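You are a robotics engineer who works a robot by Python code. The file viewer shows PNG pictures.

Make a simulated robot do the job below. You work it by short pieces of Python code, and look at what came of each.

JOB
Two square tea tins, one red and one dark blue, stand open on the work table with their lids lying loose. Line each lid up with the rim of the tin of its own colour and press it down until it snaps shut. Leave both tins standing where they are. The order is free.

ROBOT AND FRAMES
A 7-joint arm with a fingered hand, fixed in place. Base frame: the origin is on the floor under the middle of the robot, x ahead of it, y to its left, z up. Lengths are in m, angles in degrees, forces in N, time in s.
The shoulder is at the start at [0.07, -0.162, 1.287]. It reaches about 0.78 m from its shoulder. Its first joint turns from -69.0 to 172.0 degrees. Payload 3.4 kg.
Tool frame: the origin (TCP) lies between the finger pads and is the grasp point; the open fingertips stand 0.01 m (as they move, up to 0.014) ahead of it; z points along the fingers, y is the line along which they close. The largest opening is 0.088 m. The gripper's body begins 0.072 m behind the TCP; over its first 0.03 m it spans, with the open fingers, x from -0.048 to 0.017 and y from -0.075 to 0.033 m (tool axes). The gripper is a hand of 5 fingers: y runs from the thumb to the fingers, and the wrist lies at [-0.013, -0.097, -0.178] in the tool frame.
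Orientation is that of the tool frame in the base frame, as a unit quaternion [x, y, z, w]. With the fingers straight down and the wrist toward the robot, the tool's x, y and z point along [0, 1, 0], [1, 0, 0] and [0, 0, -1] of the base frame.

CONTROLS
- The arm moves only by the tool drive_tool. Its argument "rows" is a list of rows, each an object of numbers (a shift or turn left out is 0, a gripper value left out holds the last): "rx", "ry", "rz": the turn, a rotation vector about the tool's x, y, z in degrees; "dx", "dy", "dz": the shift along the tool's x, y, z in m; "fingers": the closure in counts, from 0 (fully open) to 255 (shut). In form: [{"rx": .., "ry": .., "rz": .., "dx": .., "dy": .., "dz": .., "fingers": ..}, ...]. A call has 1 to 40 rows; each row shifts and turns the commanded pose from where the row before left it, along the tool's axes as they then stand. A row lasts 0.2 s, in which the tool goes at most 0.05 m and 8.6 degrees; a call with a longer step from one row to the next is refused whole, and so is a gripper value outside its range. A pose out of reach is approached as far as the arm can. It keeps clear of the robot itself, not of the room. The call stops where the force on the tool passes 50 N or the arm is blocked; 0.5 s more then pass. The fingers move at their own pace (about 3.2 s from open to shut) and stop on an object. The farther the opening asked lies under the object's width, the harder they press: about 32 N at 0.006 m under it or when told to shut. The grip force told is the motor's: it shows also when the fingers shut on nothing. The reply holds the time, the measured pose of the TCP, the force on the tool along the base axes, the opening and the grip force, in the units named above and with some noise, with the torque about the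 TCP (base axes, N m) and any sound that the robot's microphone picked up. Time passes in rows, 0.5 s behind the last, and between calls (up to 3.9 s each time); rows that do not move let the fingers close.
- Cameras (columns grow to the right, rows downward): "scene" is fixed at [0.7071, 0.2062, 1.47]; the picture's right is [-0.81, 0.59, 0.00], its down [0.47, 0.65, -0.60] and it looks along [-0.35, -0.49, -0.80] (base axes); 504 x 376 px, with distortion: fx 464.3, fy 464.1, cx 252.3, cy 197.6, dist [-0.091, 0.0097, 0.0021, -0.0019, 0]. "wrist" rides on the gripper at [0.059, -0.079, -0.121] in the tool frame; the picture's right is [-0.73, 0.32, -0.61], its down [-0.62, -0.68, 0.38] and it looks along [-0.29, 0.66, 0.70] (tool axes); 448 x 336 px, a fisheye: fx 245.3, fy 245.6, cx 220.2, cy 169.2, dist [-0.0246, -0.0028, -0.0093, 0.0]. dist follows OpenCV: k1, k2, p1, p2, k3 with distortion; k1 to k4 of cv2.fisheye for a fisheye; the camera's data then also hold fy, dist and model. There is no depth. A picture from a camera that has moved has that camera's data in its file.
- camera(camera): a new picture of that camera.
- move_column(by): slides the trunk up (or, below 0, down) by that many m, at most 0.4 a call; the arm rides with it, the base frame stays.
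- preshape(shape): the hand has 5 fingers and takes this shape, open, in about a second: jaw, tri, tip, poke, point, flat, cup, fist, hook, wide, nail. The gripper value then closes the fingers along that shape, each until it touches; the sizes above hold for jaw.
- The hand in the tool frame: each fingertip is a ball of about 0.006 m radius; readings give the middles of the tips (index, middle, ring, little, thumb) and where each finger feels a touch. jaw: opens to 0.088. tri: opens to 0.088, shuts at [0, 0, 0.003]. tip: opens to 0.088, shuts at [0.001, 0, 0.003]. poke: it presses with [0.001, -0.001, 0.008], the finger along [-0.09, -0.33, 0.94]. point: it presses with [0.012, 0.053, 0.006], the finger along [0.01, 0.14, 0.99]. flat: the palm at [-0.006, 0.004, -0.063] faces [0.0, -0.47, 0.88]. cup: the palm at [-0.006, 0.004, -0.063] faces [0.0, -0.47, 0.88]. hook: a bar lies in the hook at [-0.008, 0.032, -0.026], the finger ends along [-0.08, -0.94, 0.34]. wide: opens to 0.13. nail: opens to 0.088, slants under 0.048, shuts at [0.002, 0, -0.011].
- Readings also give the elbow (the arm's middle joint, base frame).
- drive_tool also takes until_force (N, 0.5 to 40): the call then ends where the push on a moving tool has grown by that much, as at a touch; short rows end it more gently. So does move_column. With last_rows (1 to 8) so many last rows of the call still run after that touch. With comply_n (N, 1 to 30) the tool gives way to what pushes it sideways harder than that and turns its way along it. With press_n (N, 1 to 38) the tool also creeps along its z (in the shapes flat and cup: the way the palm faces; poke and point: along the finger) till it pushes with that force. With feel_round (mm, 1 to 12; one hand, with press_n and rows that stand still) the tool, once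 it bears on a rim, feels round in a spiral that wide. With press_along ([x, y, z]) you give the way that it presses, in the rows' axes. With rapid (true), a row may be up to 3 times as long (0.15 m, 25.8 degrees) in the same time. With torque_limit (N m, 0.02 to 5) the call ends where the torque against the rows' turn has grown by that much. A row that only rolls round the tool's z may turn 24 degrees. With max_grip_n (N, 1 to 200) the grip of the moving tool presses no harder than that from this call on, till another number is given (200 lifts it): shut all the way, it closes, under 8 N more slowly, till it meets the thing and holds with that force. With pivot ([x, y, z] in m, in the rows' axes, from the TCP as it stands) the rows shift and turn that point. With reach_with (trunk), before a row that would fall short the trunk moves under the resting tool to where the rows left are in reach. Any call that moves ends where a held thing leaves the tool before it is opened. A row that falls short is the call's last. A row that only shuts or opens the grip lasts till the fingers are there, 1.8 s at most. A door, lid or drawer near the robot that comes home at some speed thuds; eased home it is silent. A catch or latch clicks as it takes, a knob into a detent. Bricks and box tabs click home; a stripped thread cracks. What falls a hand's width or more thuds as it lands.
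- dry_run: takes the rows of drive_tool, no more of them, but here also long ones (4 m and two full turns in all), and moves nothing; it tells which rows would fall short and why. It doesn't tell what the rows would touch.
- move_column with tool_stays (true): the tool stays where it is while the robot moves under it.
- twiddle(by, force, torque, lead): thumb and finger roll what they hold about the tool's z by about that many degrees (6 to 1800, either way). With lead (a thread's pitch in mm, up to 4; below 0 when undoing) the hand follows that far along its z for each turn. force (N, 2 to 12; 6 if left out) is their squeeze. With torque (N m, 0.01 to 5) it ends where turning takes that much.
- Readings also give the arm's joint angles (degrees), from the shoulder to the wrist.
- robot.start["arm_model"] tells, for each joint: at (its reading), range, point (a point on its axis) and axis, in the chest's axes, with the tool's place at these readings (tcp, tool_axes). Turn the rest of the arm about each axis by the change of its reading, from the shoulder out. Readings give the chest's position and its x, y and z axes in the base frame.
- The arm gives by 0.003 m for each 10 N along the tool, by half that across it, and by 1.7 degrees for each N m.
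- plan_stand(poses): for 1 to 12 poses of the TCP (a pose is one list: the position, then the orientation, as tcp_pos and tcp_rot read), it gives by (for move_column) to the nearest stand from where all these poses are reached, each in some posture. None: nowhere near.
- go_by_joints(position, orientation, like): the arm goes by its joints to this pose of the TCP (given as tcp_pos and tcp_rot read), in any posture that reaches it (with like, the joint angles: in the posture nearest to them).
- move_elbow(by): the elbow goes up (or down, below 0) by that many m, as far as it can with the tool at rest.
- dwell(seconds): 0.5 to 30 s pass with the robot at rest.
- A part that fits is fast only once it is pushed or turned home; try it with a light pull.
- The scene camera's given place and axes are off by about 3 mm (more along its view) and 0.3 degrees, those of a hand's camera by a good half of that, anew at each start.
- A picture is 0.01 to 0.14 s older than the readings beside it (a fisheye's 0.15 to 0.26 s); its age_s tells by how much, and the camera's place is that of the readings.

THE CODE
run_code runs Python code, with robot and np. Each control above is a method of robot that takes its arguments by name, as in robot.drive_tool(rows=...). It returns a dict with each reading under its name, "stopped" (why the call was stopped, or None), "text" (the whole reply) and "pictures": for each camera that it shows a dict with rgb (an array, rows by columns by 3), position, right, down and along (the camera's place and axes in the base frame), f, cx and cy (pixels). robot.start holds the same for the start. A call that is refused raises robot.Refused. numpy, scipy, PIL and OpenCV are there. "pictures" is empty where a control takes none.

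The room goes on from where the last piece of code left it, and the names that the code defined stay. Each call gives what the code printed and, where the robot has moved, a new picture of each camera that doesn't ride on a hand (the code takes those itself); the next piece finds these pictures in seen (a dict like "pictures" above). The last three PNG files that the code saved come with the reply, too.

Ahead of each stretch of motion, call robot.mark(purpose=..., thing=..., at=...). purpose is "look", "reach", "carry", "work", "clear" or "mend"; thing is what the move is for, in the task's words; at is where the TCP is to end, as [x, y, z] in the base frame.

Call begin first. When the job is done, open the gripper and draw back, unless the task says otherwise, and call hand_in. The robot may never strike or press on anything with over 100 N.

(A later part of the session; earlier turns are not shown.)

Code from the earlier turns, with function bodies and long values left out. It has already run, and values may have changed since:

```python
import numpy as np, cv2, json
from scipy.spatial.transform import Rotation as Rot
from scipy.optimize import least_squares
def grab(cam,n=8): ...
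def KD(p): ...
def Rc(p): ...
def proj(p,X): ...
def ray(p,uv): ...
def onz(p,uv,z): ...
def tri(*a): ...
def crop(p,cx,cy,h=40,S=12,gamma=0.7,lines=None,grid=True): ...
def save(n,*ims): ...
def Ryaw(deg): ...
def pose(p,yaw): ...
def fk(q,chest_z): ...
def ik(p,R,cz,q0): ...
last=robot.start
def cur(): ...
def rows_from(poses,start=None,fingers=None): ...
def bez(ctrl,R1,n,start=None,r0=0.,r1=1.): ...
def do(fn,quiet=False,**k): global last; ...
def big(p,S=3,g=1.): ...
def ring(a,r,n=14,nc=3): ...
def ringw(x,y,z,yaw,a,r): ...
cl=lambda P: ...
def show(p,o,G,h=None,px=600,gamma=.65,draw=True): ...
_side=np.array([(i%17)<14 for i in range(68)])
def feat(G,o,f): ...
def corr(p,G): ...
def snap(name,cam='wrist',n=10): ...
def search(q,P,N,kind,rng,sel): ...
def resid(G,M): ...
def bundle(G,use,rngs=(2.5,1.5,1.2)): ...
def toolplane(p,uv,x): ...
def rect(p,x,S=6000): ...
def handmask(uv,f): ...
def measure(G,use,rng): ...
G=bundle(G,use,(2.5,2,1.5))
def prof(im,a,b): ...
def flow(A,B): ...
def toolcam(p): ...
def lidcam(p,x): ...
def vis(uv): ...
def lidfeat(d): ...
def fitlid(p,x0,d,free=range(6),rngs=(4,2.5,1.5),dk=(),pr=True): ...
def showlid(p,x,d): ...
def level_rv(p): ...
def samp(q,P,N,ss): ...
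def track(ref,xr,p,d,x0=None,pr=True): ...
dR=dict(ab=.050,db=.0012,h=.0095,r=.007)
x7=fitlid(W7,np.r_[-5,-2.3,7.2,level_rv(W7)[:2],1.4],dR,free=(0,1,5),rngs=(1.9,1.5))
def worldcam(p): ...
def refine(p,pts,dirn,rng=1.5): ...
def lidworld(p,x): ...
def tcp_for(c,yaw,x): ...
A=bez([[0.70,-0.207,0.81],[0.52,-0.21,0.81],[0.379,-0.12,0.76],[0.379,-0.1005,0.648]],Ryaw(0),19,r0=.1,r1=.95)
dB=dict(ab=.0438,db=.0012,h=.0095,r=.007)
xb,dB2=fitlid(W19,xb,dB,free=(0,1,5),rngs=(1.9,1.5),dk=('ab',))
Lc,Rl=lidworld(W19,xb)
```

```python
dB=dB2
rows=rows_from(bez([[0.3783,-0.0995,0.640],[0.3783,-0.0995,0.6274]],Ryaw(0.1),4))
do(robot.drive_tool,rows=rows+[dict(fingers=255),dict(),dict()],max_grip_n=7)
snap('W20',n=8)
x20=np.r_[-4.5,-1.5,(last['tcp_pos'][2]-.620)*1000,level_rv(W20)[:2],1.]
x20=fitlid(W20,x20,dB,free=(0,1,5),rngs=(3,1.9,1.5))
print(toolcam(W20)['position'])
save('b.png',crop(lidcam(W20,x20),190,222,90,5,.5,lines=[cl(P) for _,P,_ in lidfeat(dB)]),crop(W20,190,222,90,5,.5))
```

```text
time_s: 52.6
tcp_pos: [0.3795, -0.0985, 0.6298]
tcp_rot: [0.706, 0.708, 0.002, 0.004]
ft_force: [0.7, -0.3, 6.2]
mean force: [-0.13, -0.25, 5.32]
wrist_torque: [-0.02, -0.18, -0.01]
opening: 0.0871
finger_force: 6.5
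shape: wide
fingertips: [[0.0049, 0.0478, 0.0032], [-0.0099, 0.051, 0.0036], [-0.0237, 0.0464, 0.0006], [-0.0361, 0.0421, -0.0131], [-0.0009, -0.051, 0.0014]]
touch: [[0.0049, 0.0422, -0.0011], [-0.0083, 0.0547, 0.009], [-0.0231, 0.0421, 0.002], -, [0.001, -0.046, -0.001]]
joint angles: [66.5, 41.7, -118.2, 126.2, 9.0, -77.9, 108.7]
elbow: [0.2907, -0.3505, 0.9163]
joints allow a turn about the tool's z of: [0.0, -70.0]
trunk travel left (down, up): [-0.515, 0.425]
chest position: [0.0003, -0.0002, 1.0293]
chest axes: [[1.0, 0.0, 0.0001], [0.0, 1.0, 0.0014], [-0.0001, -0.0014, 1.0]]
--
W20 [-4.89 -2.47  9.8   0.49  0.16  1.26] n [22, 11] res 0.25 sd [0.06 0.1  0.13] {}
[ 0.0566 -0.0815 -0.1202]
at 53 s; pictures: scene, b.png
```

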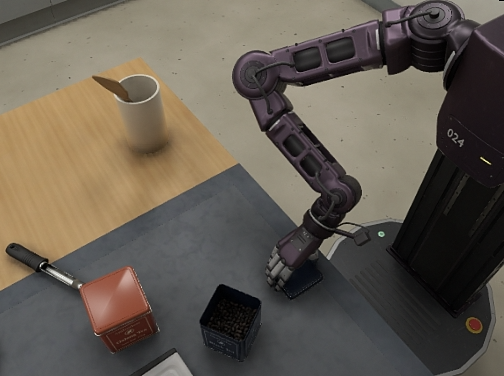

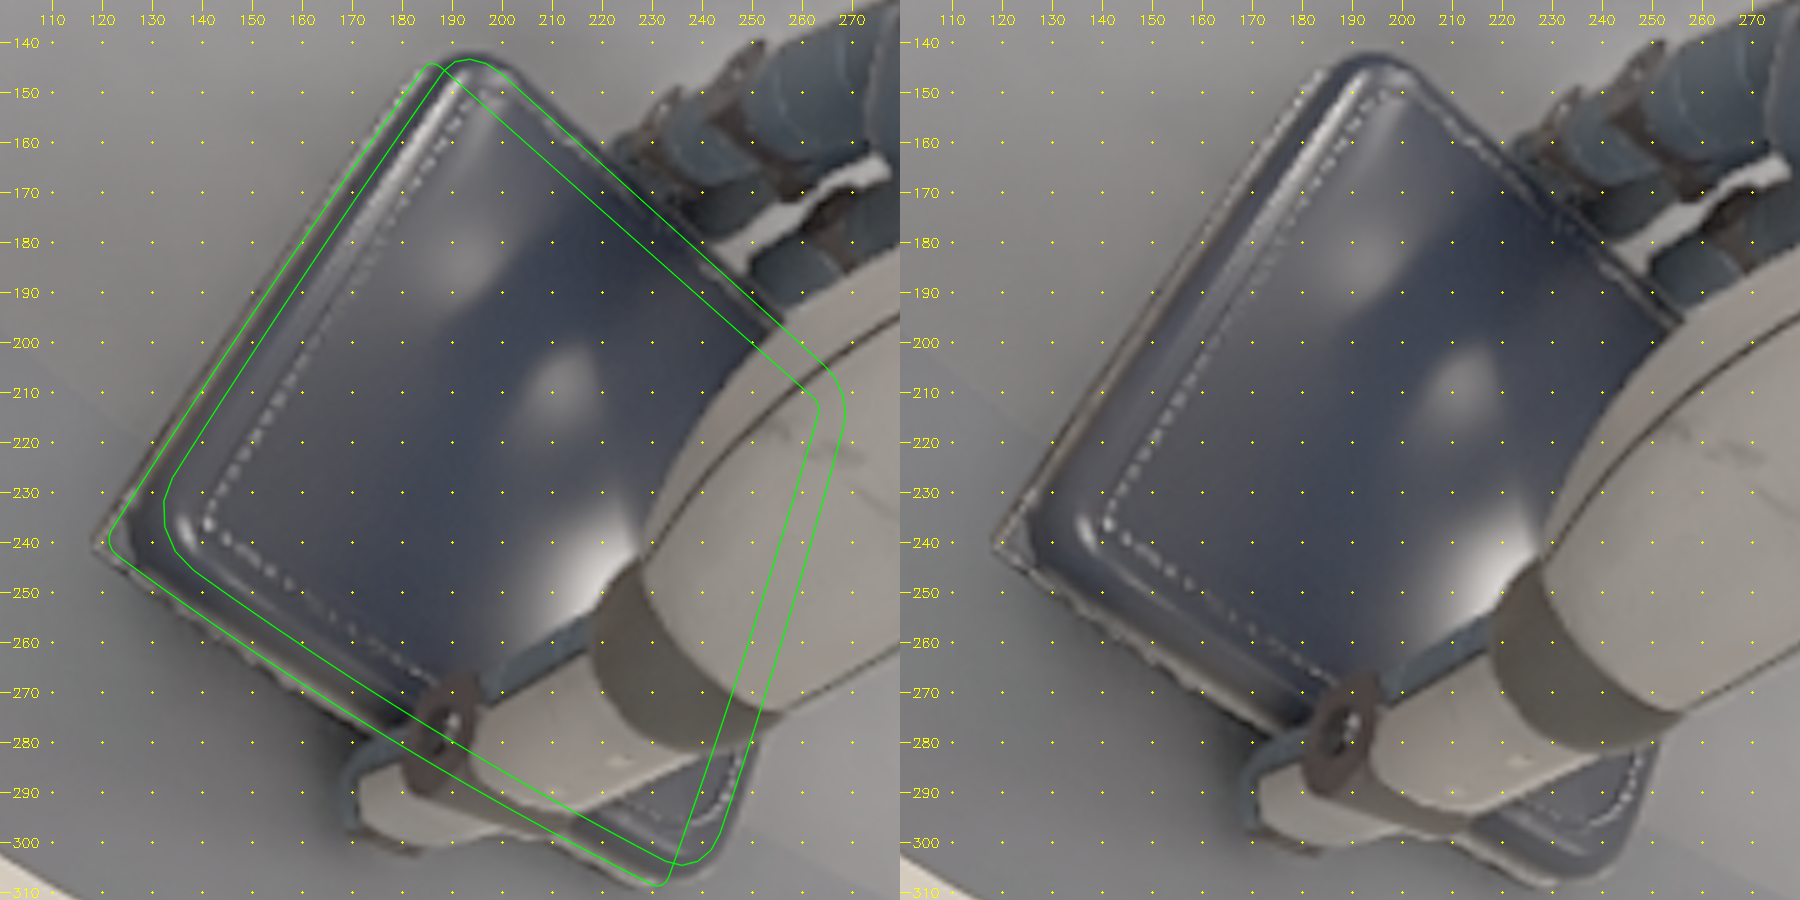

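```python
robot.mark(purpose='carry',thing='dark blue lid',at=[0.551,-0.070,0.728])
do(robot.drive_tool,rows=[dict(dz=-.001),dict(dz=-.0015),dict(dz=-.002),dict(dz=-.003),dict(dz=-.003),dict(dz=-.002)])
snap('W21',n=8)
thumbpoly=np.array([[162,280],[178,264],[212,243],[222,205],[255,180],[300,170],[300,280],[252,281],[222,293],[210,308],[162,312]],np.float32)
x21=track(W20,x20,W21,dB)
save('b.png',crop(W20,190,222,90,5,.5),crop(W21,190,222,90,5,.5))
```

```text
time_s: 55.0
tcp_pos: [0.3798, -0.1002, 0.6379]
tcp_rot: [0.705, 0.709, -0.002, 0.001]
ft_force: [-0.2, -0.1, -0.8]
wrist_torque: [-0.01, 0.01, 0.03]
opening: 0.0809
finger_force: 6.9
shape: wide
fingertips: [[0.0049, 0.0478, 0.0032], [-0.009, 0.048, 0.0029], [-0.0237, 0.0464, 0.0006], [-0.0355, 0.0423, -0.0137], [0.0009, -0.0508, 0.0003]]
touch: [[0.0056, 0.0422, 0.0003], [-0.009, 0.0427, 0.0027], [-0.0226, 0.0417, 0.0019], -, [0.001, -0.0458, 0.0]]
joint angles: [67.5, 42.1, -117.4, 127.7, 10.9, -78.6, 107.8]
elbow: [0.2904, -0.3506, 0.9231]
joints allow a turn about the tool's z of: [0.0, -70.0]
trunk travel left (down, up): [-0.515, 0.425]
chest position: [-0.0003, -0.001, 1.0295]
chest axes: [[1.0, 0.0, -0.0006], [0.0, 1.0, 0.0016], [0.0006, -0.0016, 1.0]]
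--
W21 [-4.53 -3.17 11.24  0.72  0.64  1.21] 61 0.1 [0.05 0.06 0.09 0.09 0.11 0.05]
at 55 s; pictures: scene, b.png
```

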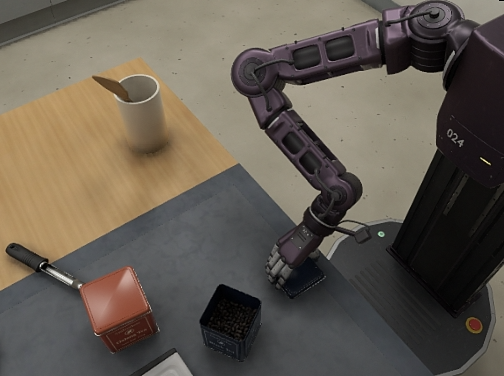

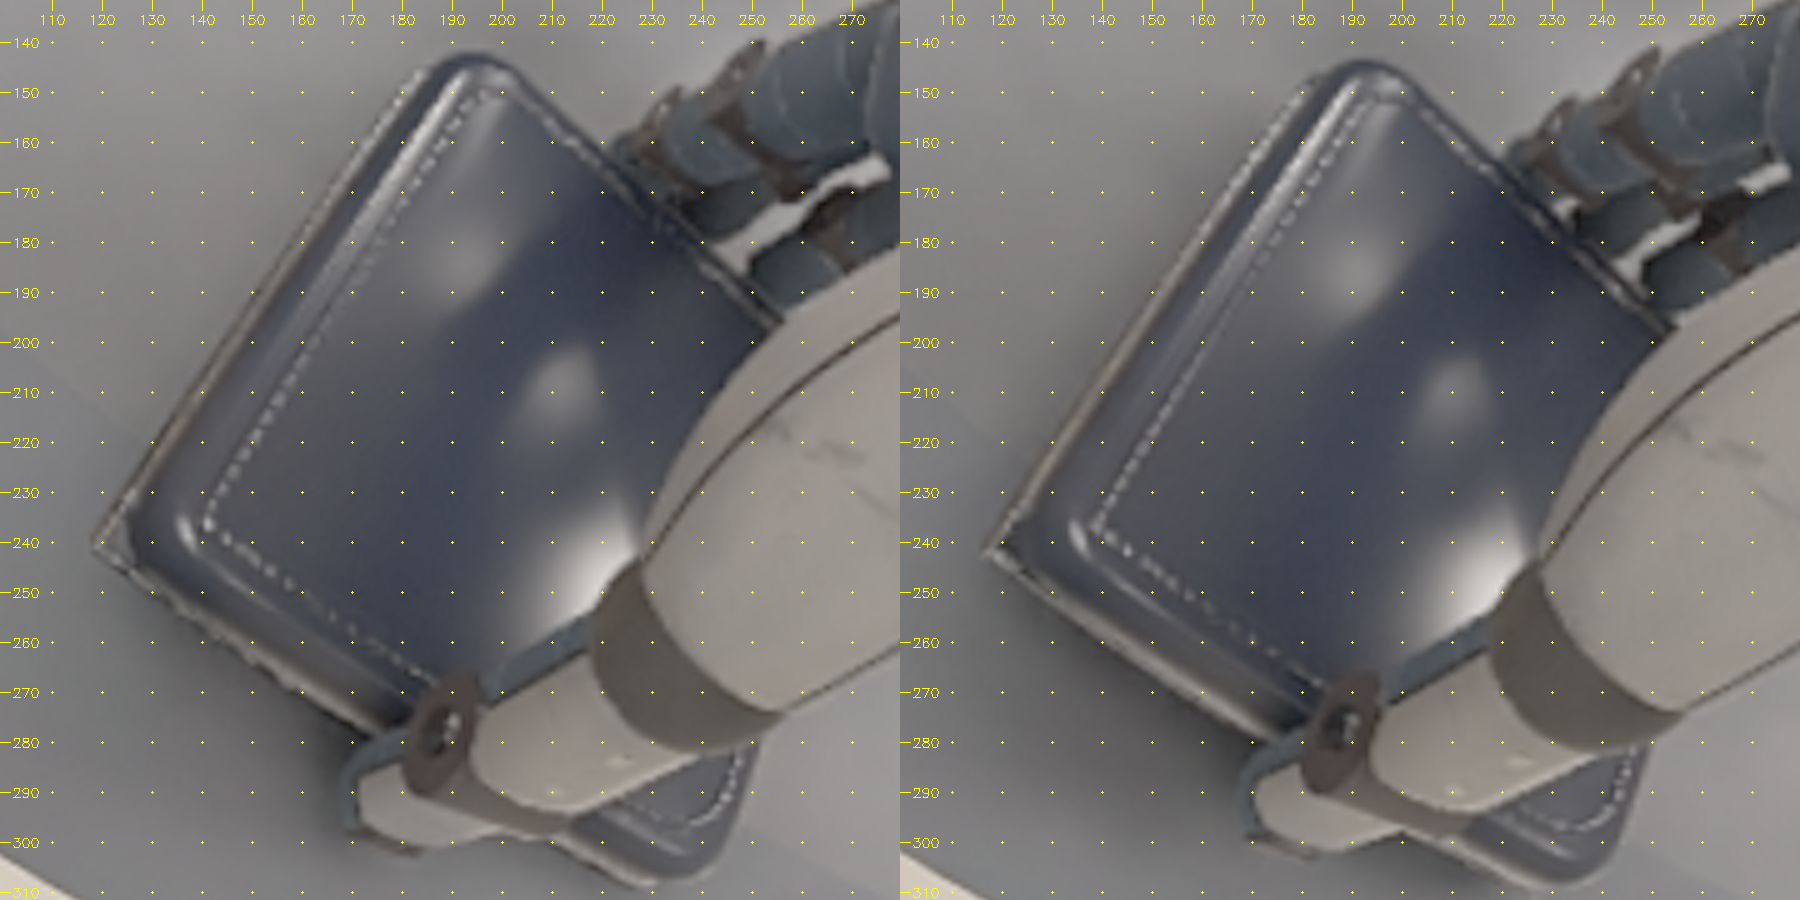

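```python
do(robot.drive_tool,rows=[dict(dz=-.002,dy=.0002,rz=-.3)]*5)
snap('W22',n=8)
x22=track(W20,x20,W22,dB,x21)
```

```text
time_s: 56.5
tcp_pos: [0.3802, -0.0997, 0.6484]
tcp_rot: [0.7, 0.714, -0.001, 0.001]
ft_force: [0.1, -0.2, 0.1]
wrist_torque: [-0.01, -0.02, -0.02]
opening: 0.0809
finger_force: 7.1
shape: wide
fingertips: [[0.0049, 0.0478, 0.0032], [-0.009, 0.048, 0.0029], [-0.0237, 0.0464, 0.0006], [-0.0355, 0.0423, -0.0137], [0.0009, -0.0508, 0.0003]]
touch: [[0.0055, 0.0423, 0.0007], [-0.0086, 0.0422, 0.0029], [-0.023, 0.0416, 0.002], -, [0.0007, -0.0457, -0.0005]]
joint angles: [68.7, 43.0, -117.0, 129.2, 11.9, -78.4, 106.4]
elbow: [0.2937, -0.3519, 0.9288]
joints allow a turn about the tool's z of: [0.0, -70.0]
trunk travel left (down, up): [-0.515, 0.425]
chest position: [-0.0003, -0.001, 1.0295]
chest axes: [[1.0, 0.0, -0.0006], [0.0, 1.0, 0.0016], [0.0006, -0.0016, 1.0]]
--
W22 [-4.73 -3.1  11.21  0.71  0.13  1.24] 61 0.11 [0.05 0.08 0.1  0.1  0.12 0.05]
at 57 s; pictures: scene
```

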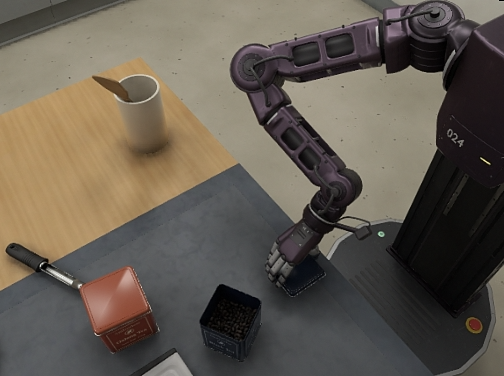

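```python
Rz=Rot.from_euler('z',30.5,degrees=True).as_matrix()
p,R=tcp_for(np.array([0.5505,-0.075,0.756])+Rz@[-.004,-.012,0],30.5,x22);print(p)
path=bez([[0.383,-0.0997,0.75],[0.42,-0.098,0.792],p],R,16,r0=0,r1=.95)
print(np.array([a for a,_ in path]).round(3).tolist())
rows=rows_from(path);t=robot.dry_run(rows=rows)['text'];print(t);assert 'every row' in t
do(robot.drive_tool,rows=rows)
snap('W23');snap('S23','scene')
x23=track(W20,x20,W23,dB,x22);print(toolcam(W23)['position'])
save('a.png',crop(W23,165,220,90,6,.45),crop(S23,232,312,54,10,.5))
```

```text
[ 0.5532 -0.0818  0.7672]
[[0.38, -0.1, 0.651], [0.381, -0.1, 0.659], [0.382, -0.1, 0.672], [0.384, -0.1, 0.688], [0.388, -0.099, 0.707], [0.396, -0.099, 0.728], [0.409, -0.098, 0.747], [0.428, -0.096, 0.762], [0.45, -0.094, 0.77], [0.473, -0.091, 0.774], [0.494, -0.089, 0.774], [0.514, -0.086, 0.773], [0.53, -0.085, 0.771], [0.542, -0.083, 0.769], [0.55, -0.082, 0.768], [0.553, -0.082, 0.767]]
every row is in reach
fingertips at the last pose, as now bent (base frame): [[0.591, -0.051, 0.764], [0.598, -0.063, 0.764], [0.604, -0.076, 0.767], [0.608, -0.089, 0.781], [0.509, -0.107, 0.765]]
time_s: 60.2
tcp_pos: [0.5529, -0.0807, 0.7664]
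tcp_rot: [0.484, 0.875, 0.008, 0.003]
ft_force: [-0.3, -0.3, -0.8]
wrist_torque: [-0.02, -0.03, 0.01]
opening: 0.081
finger_force: 6.9
shape: wide
fingertips: [[0.0042, 0.0471, 0.0033], [-0.009, 0.0468, 0.0043], [-0.0244, 0.0459, 0.0014], [-0.0355, 0.0423, -0.0137], [0.0009, -0.0508, 0.0003]]
touch: [[0.0046, 0.0424, 0.0001], [-0.0094, 0.0417, 0.0043], [-0.0232, 0.0408, 0.0021], -, [0.0009, -0.0461, 0.0004]]
joint angles: [98.4, 38.1, -119.3, 99.5, 63.1, -34.1, 47.3]
elbow: [0.3315, -0.3336, 1.0501]
joints allow a turn about the tool's z of: [120.0, -10.0]
trunk travel left (down, up): [-0.515, 0.425]
chest position: [0.0012, -0.0021, 1.0269]
chest axes: [[1.0, 0.0, -0.001], [0.0, 1.0, 0.0015], [0.001, -0.0015, 1.0]]
--
W23 [-3.73 -4.97  9.94  2.75  1.37  0.65] 32 0.23 [0.08 0.11 0.16 0.13 0.17 0.07]
[ 0.0577 -0.0797 -0.1202]
at 60 s; pictures: scene
```

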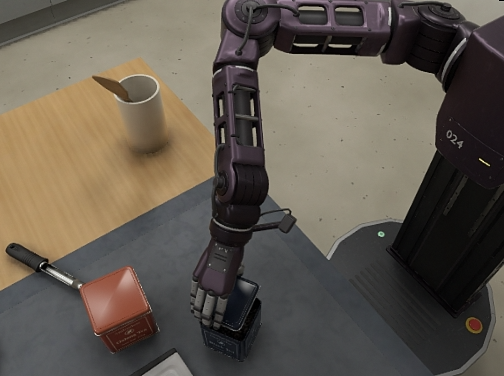

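```python
save('a.png',crop(W23,175,222,90,5,.45),crop(W22,175,222,90,5,.45))
save('b.png',crop(W23,110,232,28,16,.45),crop(W23,168,158,28,16,.45))
save('c.png',crop(S23,232,318,48,9,.5),crop(lidcam(W23,x23),185,222,86,5,.45,lines=[cl(P) for _,P,_ in lidfeat(dB)])[np.r_[0:860,0:4]])
```

```text
at 60 s; pictures: a.png, b.png, c.png
```

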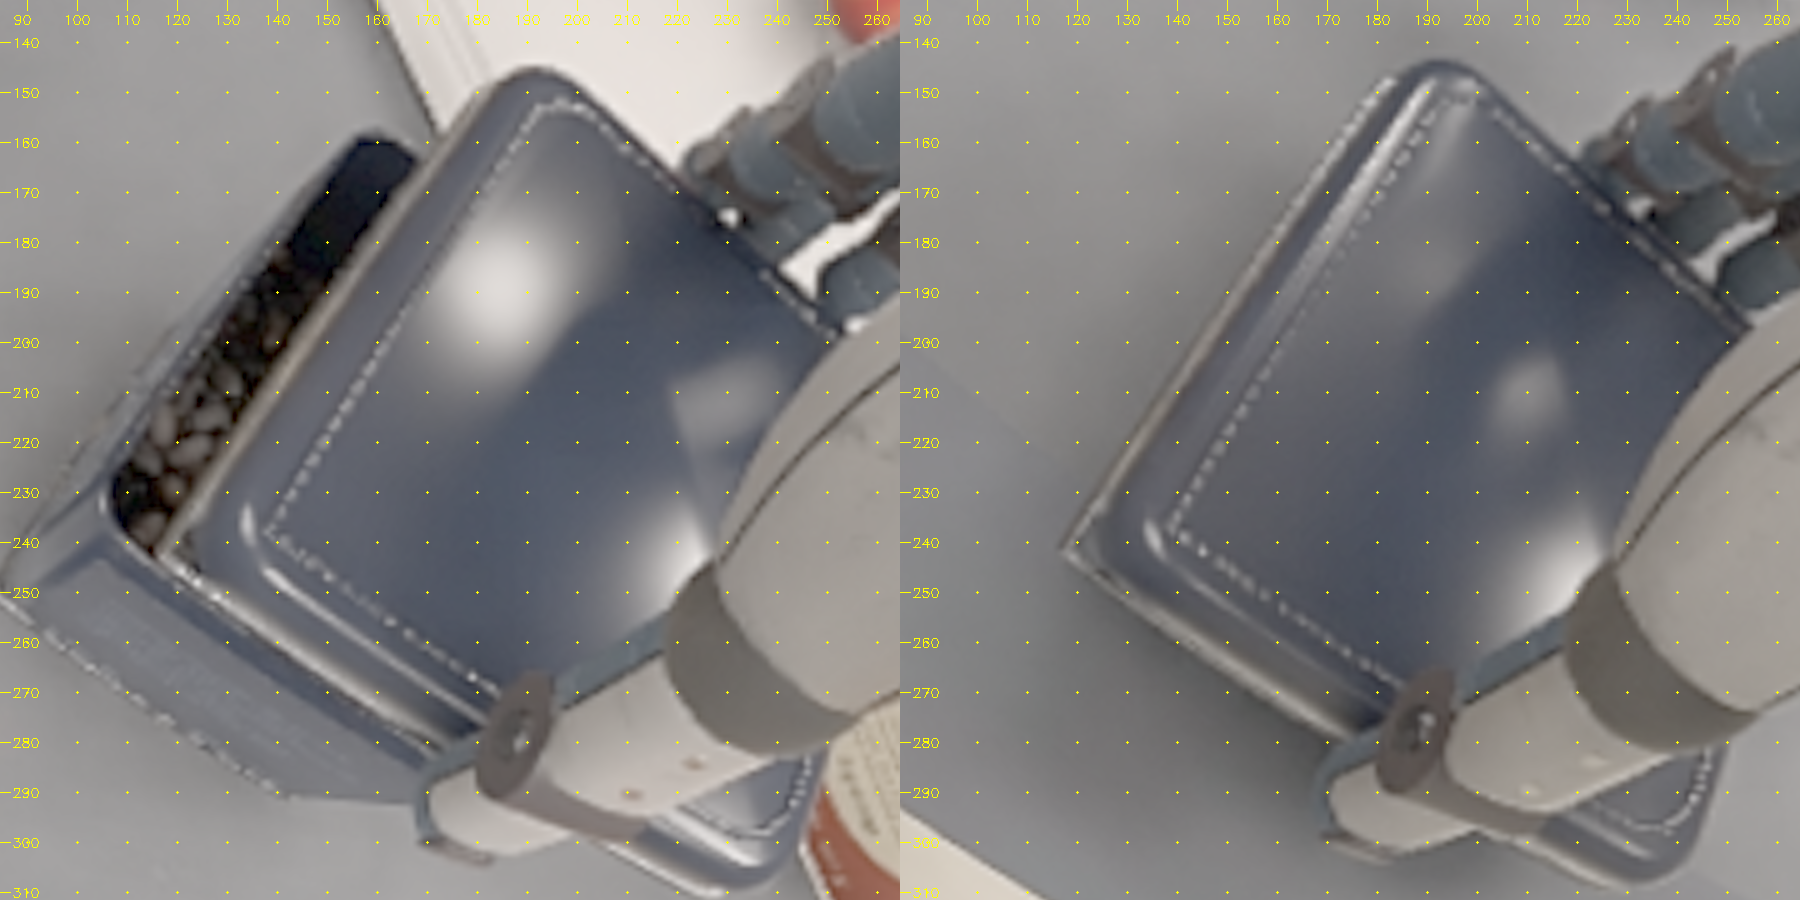

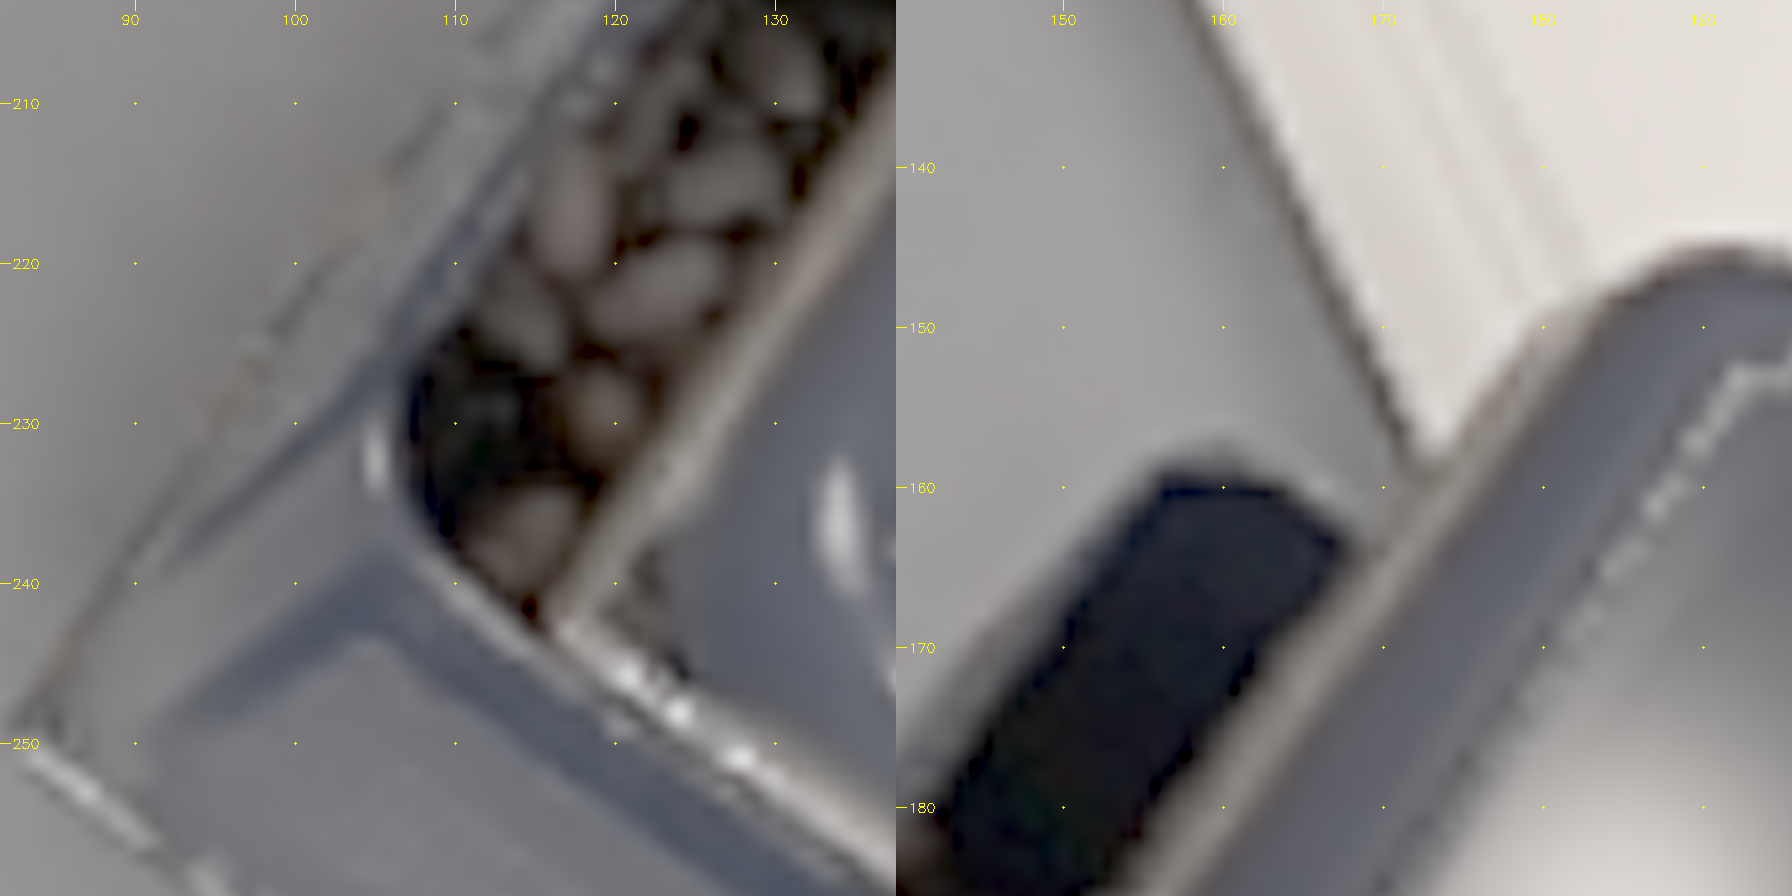

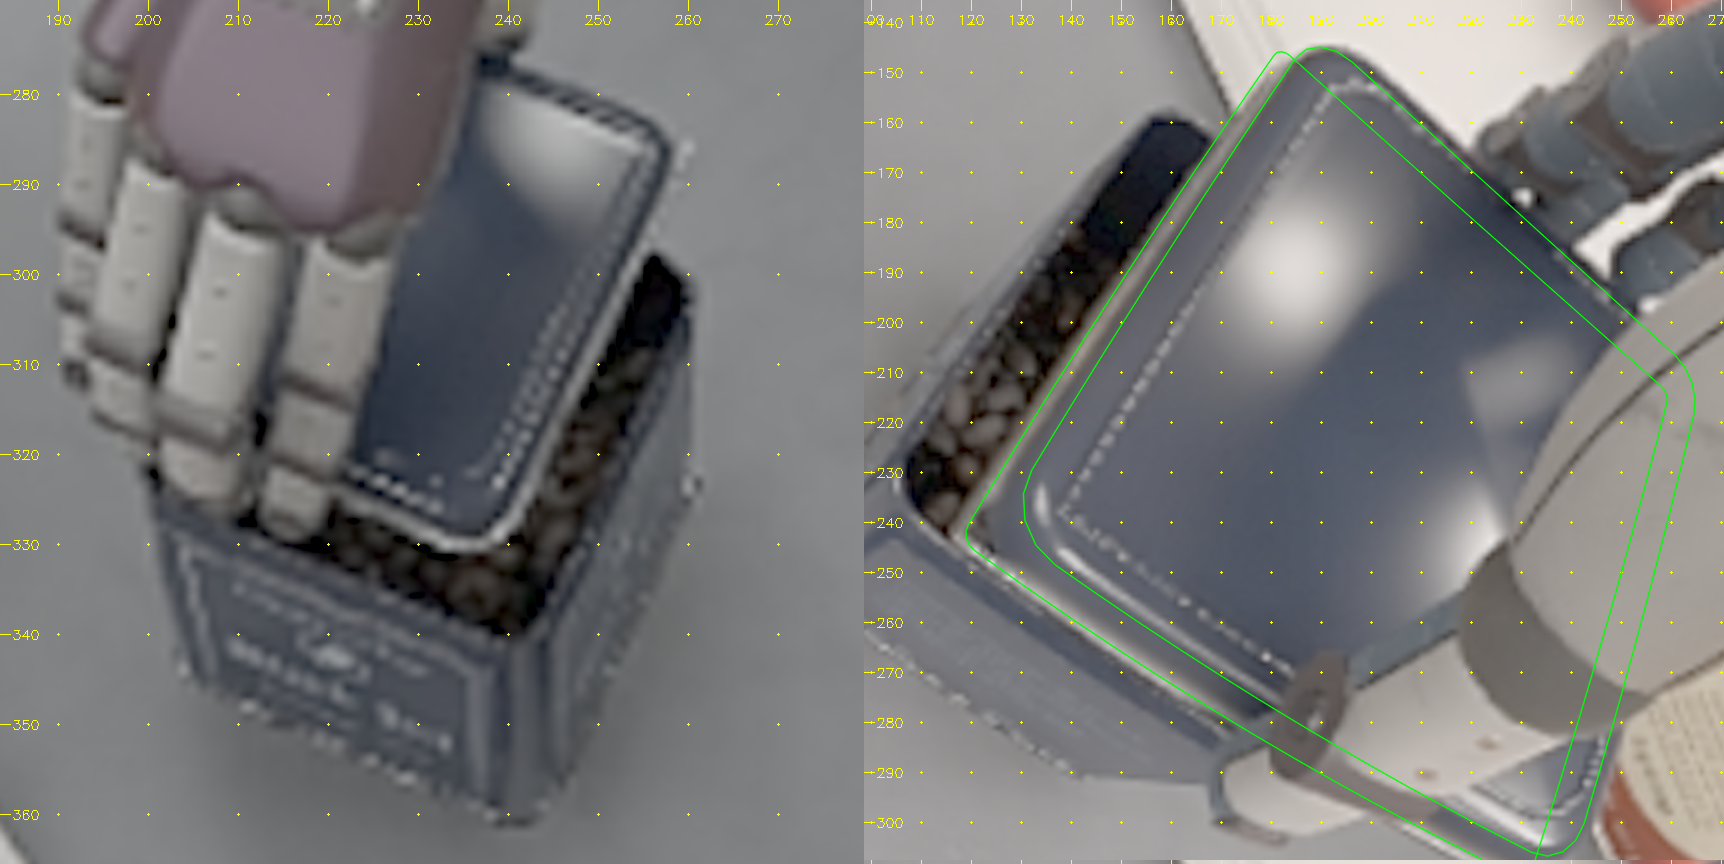

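```python
def fitpanel(p,x0,ap,hp,free,fa=False,fh=False,rngs=(2,1.3,1.)):
    z=np.r_[x0,ap*1000,hp*1000];free=list(free)+[6]*fa+[7]*fh
    for rng in rngs:
        q=lidcam(p,z[:6]);P,N=ringw(0,0,z[7]/1000,0,z[6]/1000,.003);r=search(q,P,N,'ridge',rng,_side&vis(proj(q,P)))
        i,uv,n=[np.array([a[j] for a in r]) for j in range(3)]
        def f(y):
            w=z.copy();w[free]=y;return((proj(lidcam(p,w[:6]),ringw(0,0,w[7]/1000,0,w[6]/1000,.003)[0][i])-uv)*n).sum(1)
        r=least_squares(f,z[free],loss='soft_l1',f_scale=.15);z[free]=r.x
    print(p['name'],z.round(2),np.bincount(i//17,minlength=4),np.median(np.abs(r.fun)).round(2),(np.sqrt(np.diag(np.linalg.pinv(r.jac.T@r.jac)))*.15).round(2));return z
zr=fitpanel(W7,x7,.0435,.0125,(5,),True,True)
zr2=fitpanel(W7,x7,zr[6]/1000,zr[7]/1000,(0,1,5),True)
zb=fitpanel(W20,x20,zr[6]/1000-.0068,zr[7]/1000,(0,1,5),True)
z20=fitpanel(W20,zb[:6],zb[6]/1000,zb[7]/1000,range(6))
z22=fitpanel(W22,zb[:6]+x22-x20,zb[6]/1000,zb[7]/1000,range(6))
z23=fitpanel(W23,zb[:6]+x22-x20+[0,-.7,0,0,0,0],zb[6]/1000,zb[7]/1000,range(6))
z23b=fitpanel(W23,zb[:6]+x22-x20+[0,-.7,0,0,0,0],zb[6]/1000,zb[7]/1000,(0,1,2,5))
x23=z23b[:6]
q=worldcam(W23);Lc,Rl=lidworld(W23,x23);print('lid',Lc,Rot.from_matrix(Rl).as_euler('xyz',degrees=True))
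side=refine(W23,[(108.5,225.3),(110.5,222.5),(121.7,206.5),(126,200.3),(130,194.5),(136,186),(142,177.5),(146,172),(150,166.5),(153.5,161.7)],(0.58,-.81))
near=refine(W23,[(111,239.4),(113,241),(114.7,242.3)],(.78,.62));far=refine(W23,[(165,160.7),(166.8,162.2)],(.76,.65));print(side,near,far)
for z in(.721,.7235,.726):
    A=onz(q,side,z);k=np.polyfit(A[:,0],A[:,1],1);yaw=np.arctan(k[0]);Rz=Rot.from_euler('z',yaw).as_matrix()
    a=((A-Lc)@Rz)[:,1];n_=((onz(q,near,z)-Lc)@Rz)[:,0];f_=((onz(q,far,z)-Lc)@Rz)[:,0];w=f_.mean()-n_.mean()
    print(z,'yaw',np.degrees(yaw).round(2),'sd',a.std().round(5),n_,f_,'w',w.round(4),'centre rel',np.array([(f_.mean()+n_.mean())/2,a.mean()-w/2]))
B=(onz(q,[(82.8,250),(87,253),(94.5,258),(141,290.5)],.621)-Lc)@Rz;print('bead',B)
print('model rel',(np.array([G['bt_x'],G['bt_y'],0])-Lc)@Rz)
qs=corr(S23,G);P=ringw(0,0,.001,0,.0433,.002)[0]@Rl.T+Lc
save('c.png',crop(qs,230,310,43,10,.5,lines=[cl(P),cl(feat(G,'bt','out')[0])]),crop(lidcam(W23,x23),185,222,86,5,.45,lines=[cl(ringw(0,0,zb[7]/1000,0,zb[6]/1000,.002)[0]),cl(ringw(0,0,.001,0,.0433,.001)[0])]))
```

```text
W7 [-5.02 -2.25  7.2   0.25  0.24  1.52 43.8  11.29] [ 7 14  6  3] 0.12 [0.06 0.03 0.06]
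W7 [-5.09 -2.31  7.2   0.25  0.24  1.59 43.82 11.29] [ 7 14  6  3] 0.11 [0.05 0.05 0.06 0.04]
W20 [-6.28 -1.74  9.8   0.49  0.16  1.47 38.25 11.29] [ 7 13  6  1] 0.11 [0.06 0.05 0.07 0.05]
W20 [-6.07 -1.91  9.6   0.6   0.62  1.4  38.25 11.29] [ 7 13  6  1] 0.09 [0.13 0.18 0.22 0.17 0.24 0.09]
W22 [-6.14 -2.26 11.42  0.76  0.31  1.47 38.25 11.29] [ 9 12  7  1] 0.09 [0.12 0.15 0.2  0.16 0.22 0.08]
W23 [-6.59 -3.1  11.76  1.03 -0.12  1.67 38.25 11.29] [ 5 11  7  2] 0.1 [0.15 0.21 0.25 0.24 0.31 0.08]
W23 [-6.54 -2.9  11.96  0.71  0.13  1.54 38.25 11.29] [ 5 11  8  2] 0.1 [0.05 0.09 0.19 0.07]
lid [ 0.5541 -0.0877  0.7544] [ 0.2915 -0.2513 30.5588]
[[108.0935 225.0089]
 [110.3374 222.3836]
 [121.3341 206.238 ]
 [125.9593 200.2709]
 [129.7967 194.3545]
 [136.1626 186.1164]
 [142.4065 177.7911]
 [146.122  172.0873]
 [148.8211 165.6558]
 [152.8089 161.2051]] [[110.6578 239.8306]
 [112.5644 241.548 ]
 [114.14   243.0045]] [[165.26   160.396 ]
 [167.0925 161.858 ]]
0.721 yaw 31.68 sd 0.00047 [-0.035  -0.0352 -0.0354] [0.0486 0.0487] w 0.0838 centre rel [0.0067 0.0103]
0.7235 yaw 31.68 sd 0.00046 [-0.0357 -0.0359 -0.0361] [0.0467 0.0467] w 0.0826 centre rel [0.0054 0.0111]
0.726 yaw 31.68 sd 0.00045 [-0.0364 -0.0365 -0.0367] [0.0447 0.0448] w 0.0813 centre rel [0.0041 0.0119]
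bead [[-0.0366  0.054  -0.1334]
 [-0.0364  0.0485 -0.1334]
 [-0.036   0.039  -0.1334]
 [-0.0382 -0.0229 -0.1334]]
model rel [ 0.0052  0.0116 -0.7544]
at 60 s; pictures: c.png
```

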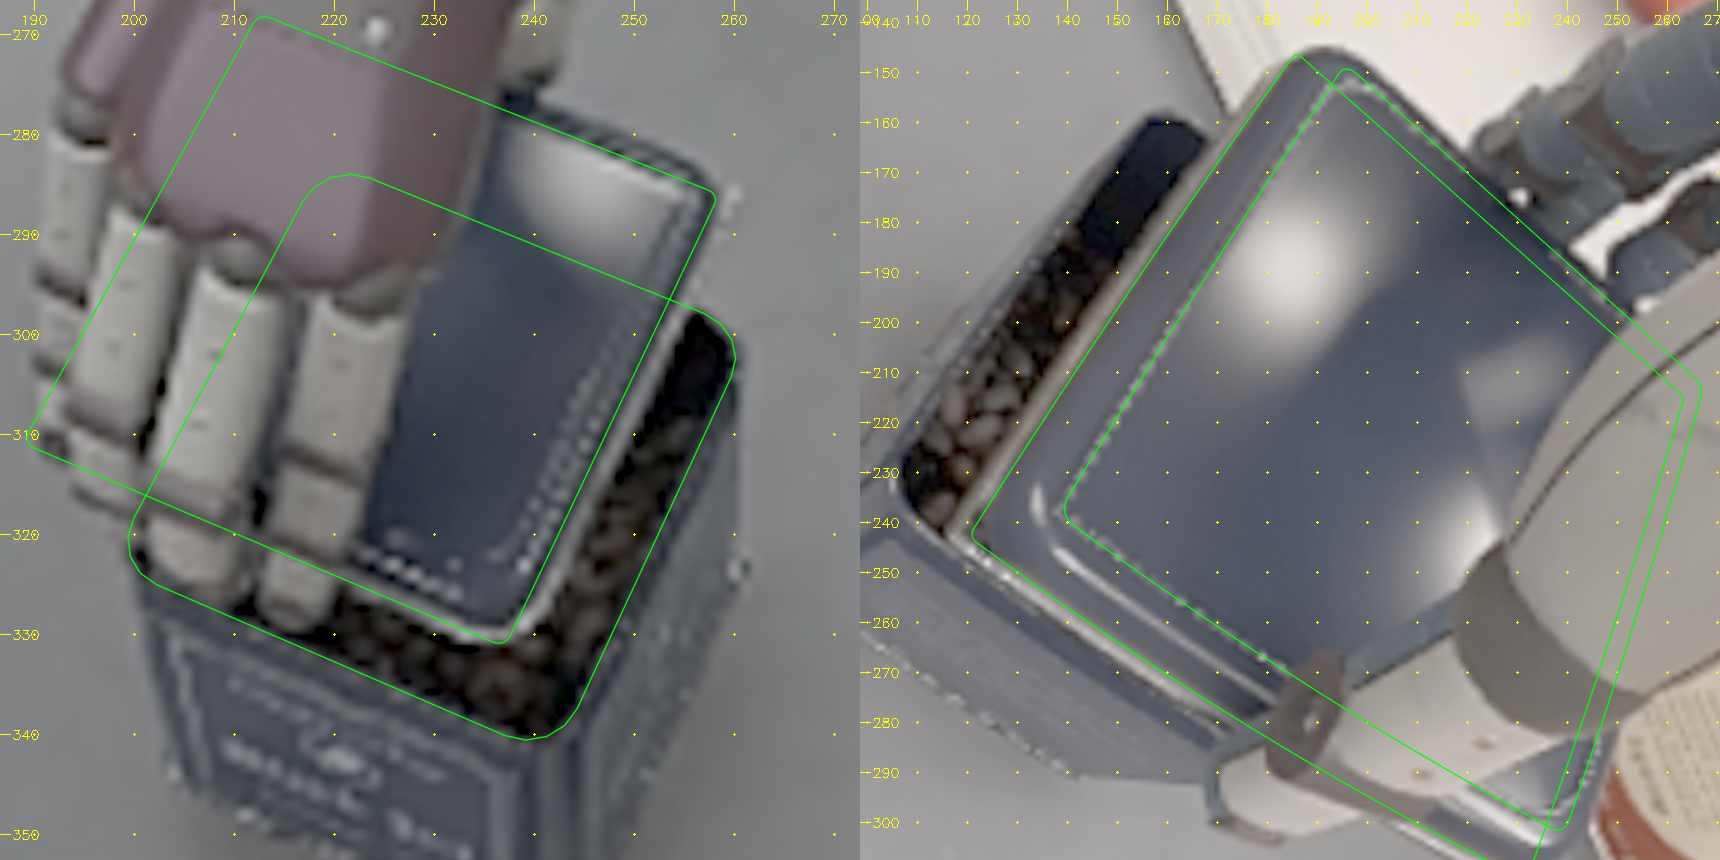

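```python
def topdown(q,c,yaw,z,h=.06,S=7000,g=.45):
    Rz=Rot.from_euler('z',yaw,degrees=True).as_matrix();u=np.arange(-h,h,1/S);xx,yy=np.meshgrid(u,-u)
    X=np.stack([xx,yy,0*xx],-1).reshape(-1,3)@Rz.T+[c[0],c[1],z];uv=proj(q,X).reshape(*xx.shape,2).astype(np.float32)
    return (np.clip(cv2.remap(q['rgb'].astype(np.float32),uv[...,0],uv[...,1],cv2.INTER_CUBIC)/255,0,1)**g*255).astype(np.uint8)
def box(im,a,h=.06,S=7000):
    k=[int(round((h-a)*S)),int(round((h+a)*S))]
    for t in range(k[0],k[1],24):
        for e in k: cv2.line(im,(t,e),(t+8,e),(0,255,0),1);cv2.line(im,(e,t),(e,t+8),(0,255,0),1)
    return im
A=onz(q,side[:-2],.724);yaw=np.degrees(np.arctan(np.polyfit(A[:,0],A[:,1],1)[0]));print(yaw)
for yaw in(30.5,31.):
    Rz=Rot.from_euler('z',yaw,degrees=True).as_matrix();z=.7242
    a=((onz(q,side,z)-Lc)@Rz)[:,1];n_=((onz(q,near,z)-Lc)@Rz)[:,0];f_=((onz(q,far,z)-Lc)@Rz)[:,0];print(a,n_,f_)
Rz=Rot.from_euler('z',30.6,degrees=True).as_matrix();tin_b=Lc+Rz@[.0045,.0113,0]
save('a.png',box(topdown(q,tin_b,30.6,.7242),.0411),box(topdown(q,Lc,30.56,Lc[2]+.001),.0446))
save('b.png',box(topdown(q,tin_b,30.6,.621),.0425),box(topdown(q,Lc,30.56,Lc[2]+.0113),.03825))
```

```text
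30.712439294514375
[0.0522 0.052  0.0522 0.052  0.0523 0.0521 0.0521 0.0525 0.0539 0.0536] [-0.0368 -0.037  -0.0371] [0.0452 0.0453]
[0.0525 0.0522 0.0523 0.0521 0.0523 0.0521 0.052  0.0523 0.0537 0.0533] [-0.0364 -0.0366 -0.0367] [0.0456 0.0457]
at 60 s; pictures: a.png, b.png
```

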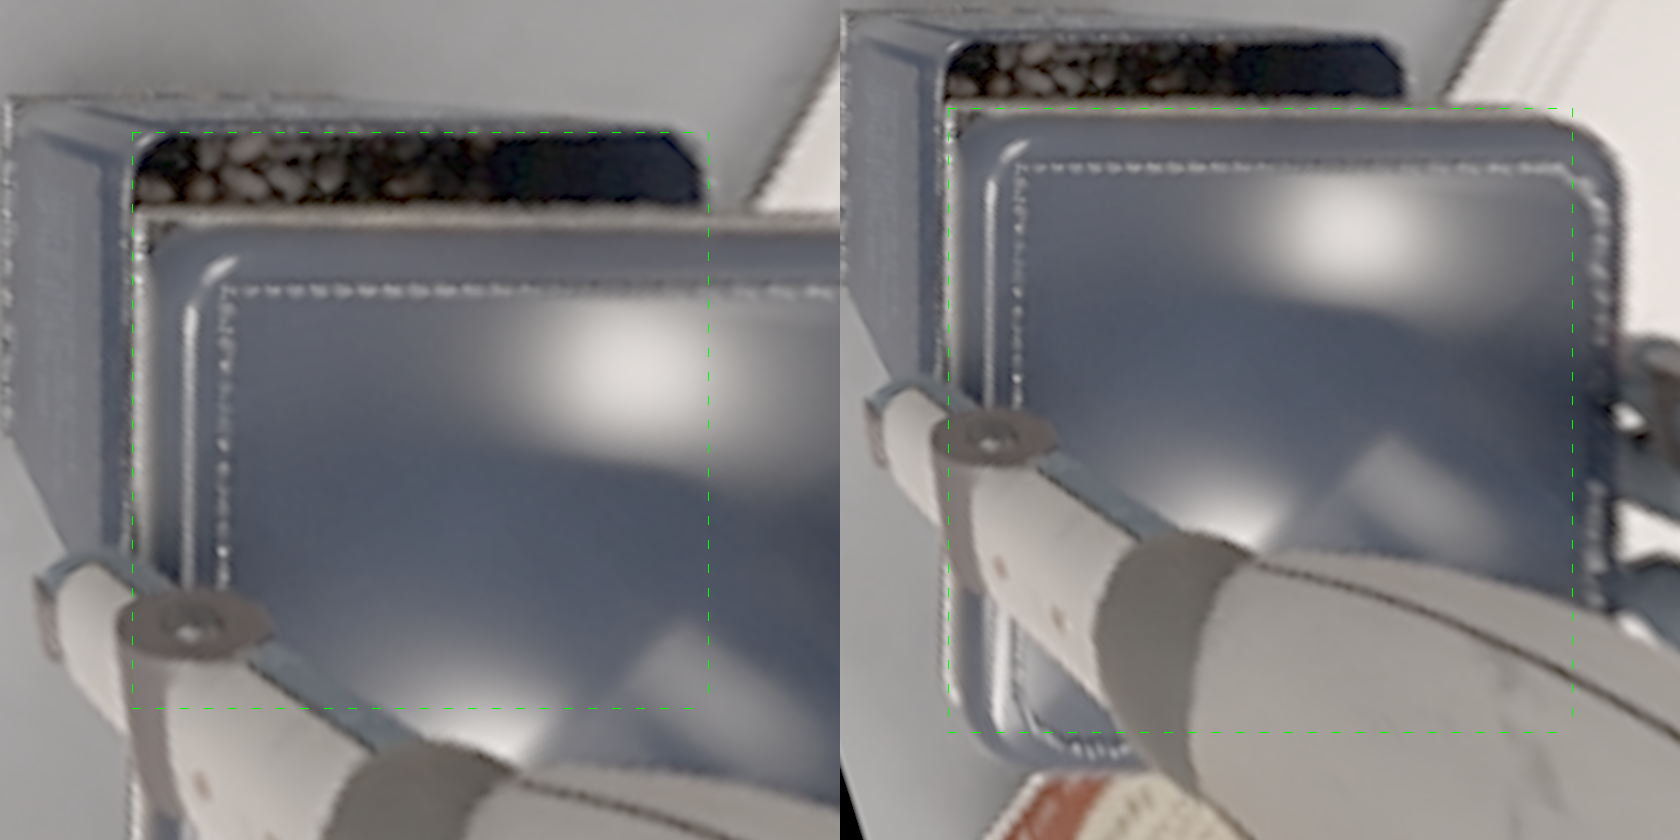

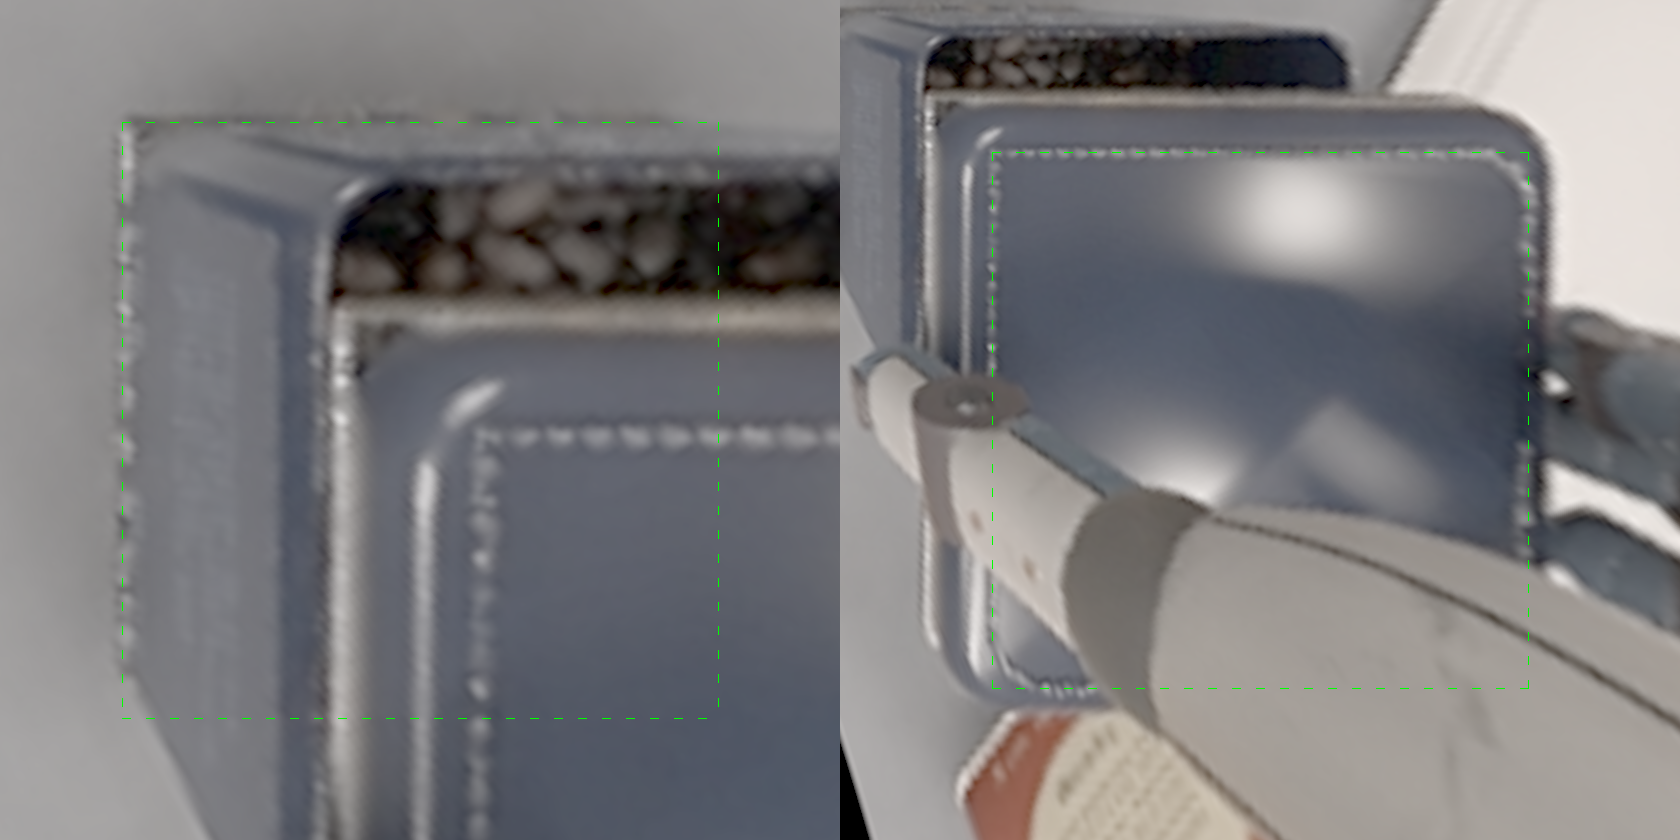

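```python
tin_b=Lc+Rz@[.0048,.0111,0]
p,R=tcp_for([tin_b[0],tin_b[1],0.7295],30.6,x23);print(p,tin_b)
robot.mark(purpose='carry',thing='dark blue lid',at=[float(p[0]),float(p[1]),0.733])
do(robot.drive_tool,rows=rows_from(bez([p+[0,0,.015],p],R,6)))
snap('W24');snap('S24','scene')
x24=track(W23,x23,W24,dict(dB,ab=.0446));x24=fitpanel(W24,x24,.03825,.01129,(0,1,2,5))[:6]
q=worldcam(W24);Lc,Rl=lidworld(W24,x24);e=Rot.from_matrix(Rl).as_euler('xyz',degrees=True);print('lid',Lc,e,(tin_b-Lc)@Rz,toolcam(W24)['position'])
save('a.png',box(topdown(q,Lc,e[2],.621),.0425),box(topdown(q,Lc,e[2],Lc[2]+.0113),.03825))
save('c.png',crop(corr(S24,G),230,315,43,10,.5,lines=[cl(ringw(G['bt_x'],G['bt_y'],Lc[2]+.001,30.5,.0446,.002)[0])]))
```

```text
[ 0.5514 -0.0686  0.7415] [ 0.5526 -0.0757  0.7544]
time_s: 61.8
tcp_pos: [0.5524, -0.0688, 0.7409]
tcp_rot: [0.485, 0.875, 0.002, 0.007]
ft_force: [0.3, 0.3, -0.6]
wrist_torque: [-0.01, -0.01, 0.01]
opening: 0.0802
finger_force: 7.1
shape: wide
fingertips: [[0.0041, 0.0456, 0.0028], [-0.0103, 0.0458, 0.0044], [-0.0229, 0.0447, 0.001], [-0.0358, 0.0403, -0.0128], [0.0011, -0.0521, 0.0008]]
touch: [[0.0053, 0.0414, 0.001], [-0.0103, 0.0409, 0.0039], [-0.0235, 0.0408, 0.0038], -, [0.0004, -0.0469, 0.0006]]
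joint angles: [94.2, 35.8, -118.3, 98.0, 57.5, -34.7, 51.3]
elbow: [0.3365, -0.3217, 1.0327]
joints allow a turn about the tool's z of: [120.0, -10.0]
trunk travel left (down, up): [-0.515, 0.425]
chest position: [0.0013, -0.0021, 1.0269]
chest axes: [[1.0, 0.0, -0.0011], [0.0, 1.0, 0.0015], [0.0011, -0.0015, 1.0]]
--
W24 [-7.14 -3.54 11.86  0.92 -3.31  1.45] 54 0.11 [0.05 0.07 0.11 0.11 0.12 0.05]
W24 [-7.2  -3.49 12.05  0.92 -3.31  1.53 38.25 11.29] [ 6 13  8  2] 0.13 [0.05 0.09 0.16 0.07]
lid [ 0.5534 -0.0768  0.7289] [-3.8923  0.2693 30.4386] [-0.0002  0.0014  0.0255] [ 0.0579 -0.0819 -0.1214]
at 62 s; pictures: scene, a.png, c.png
```

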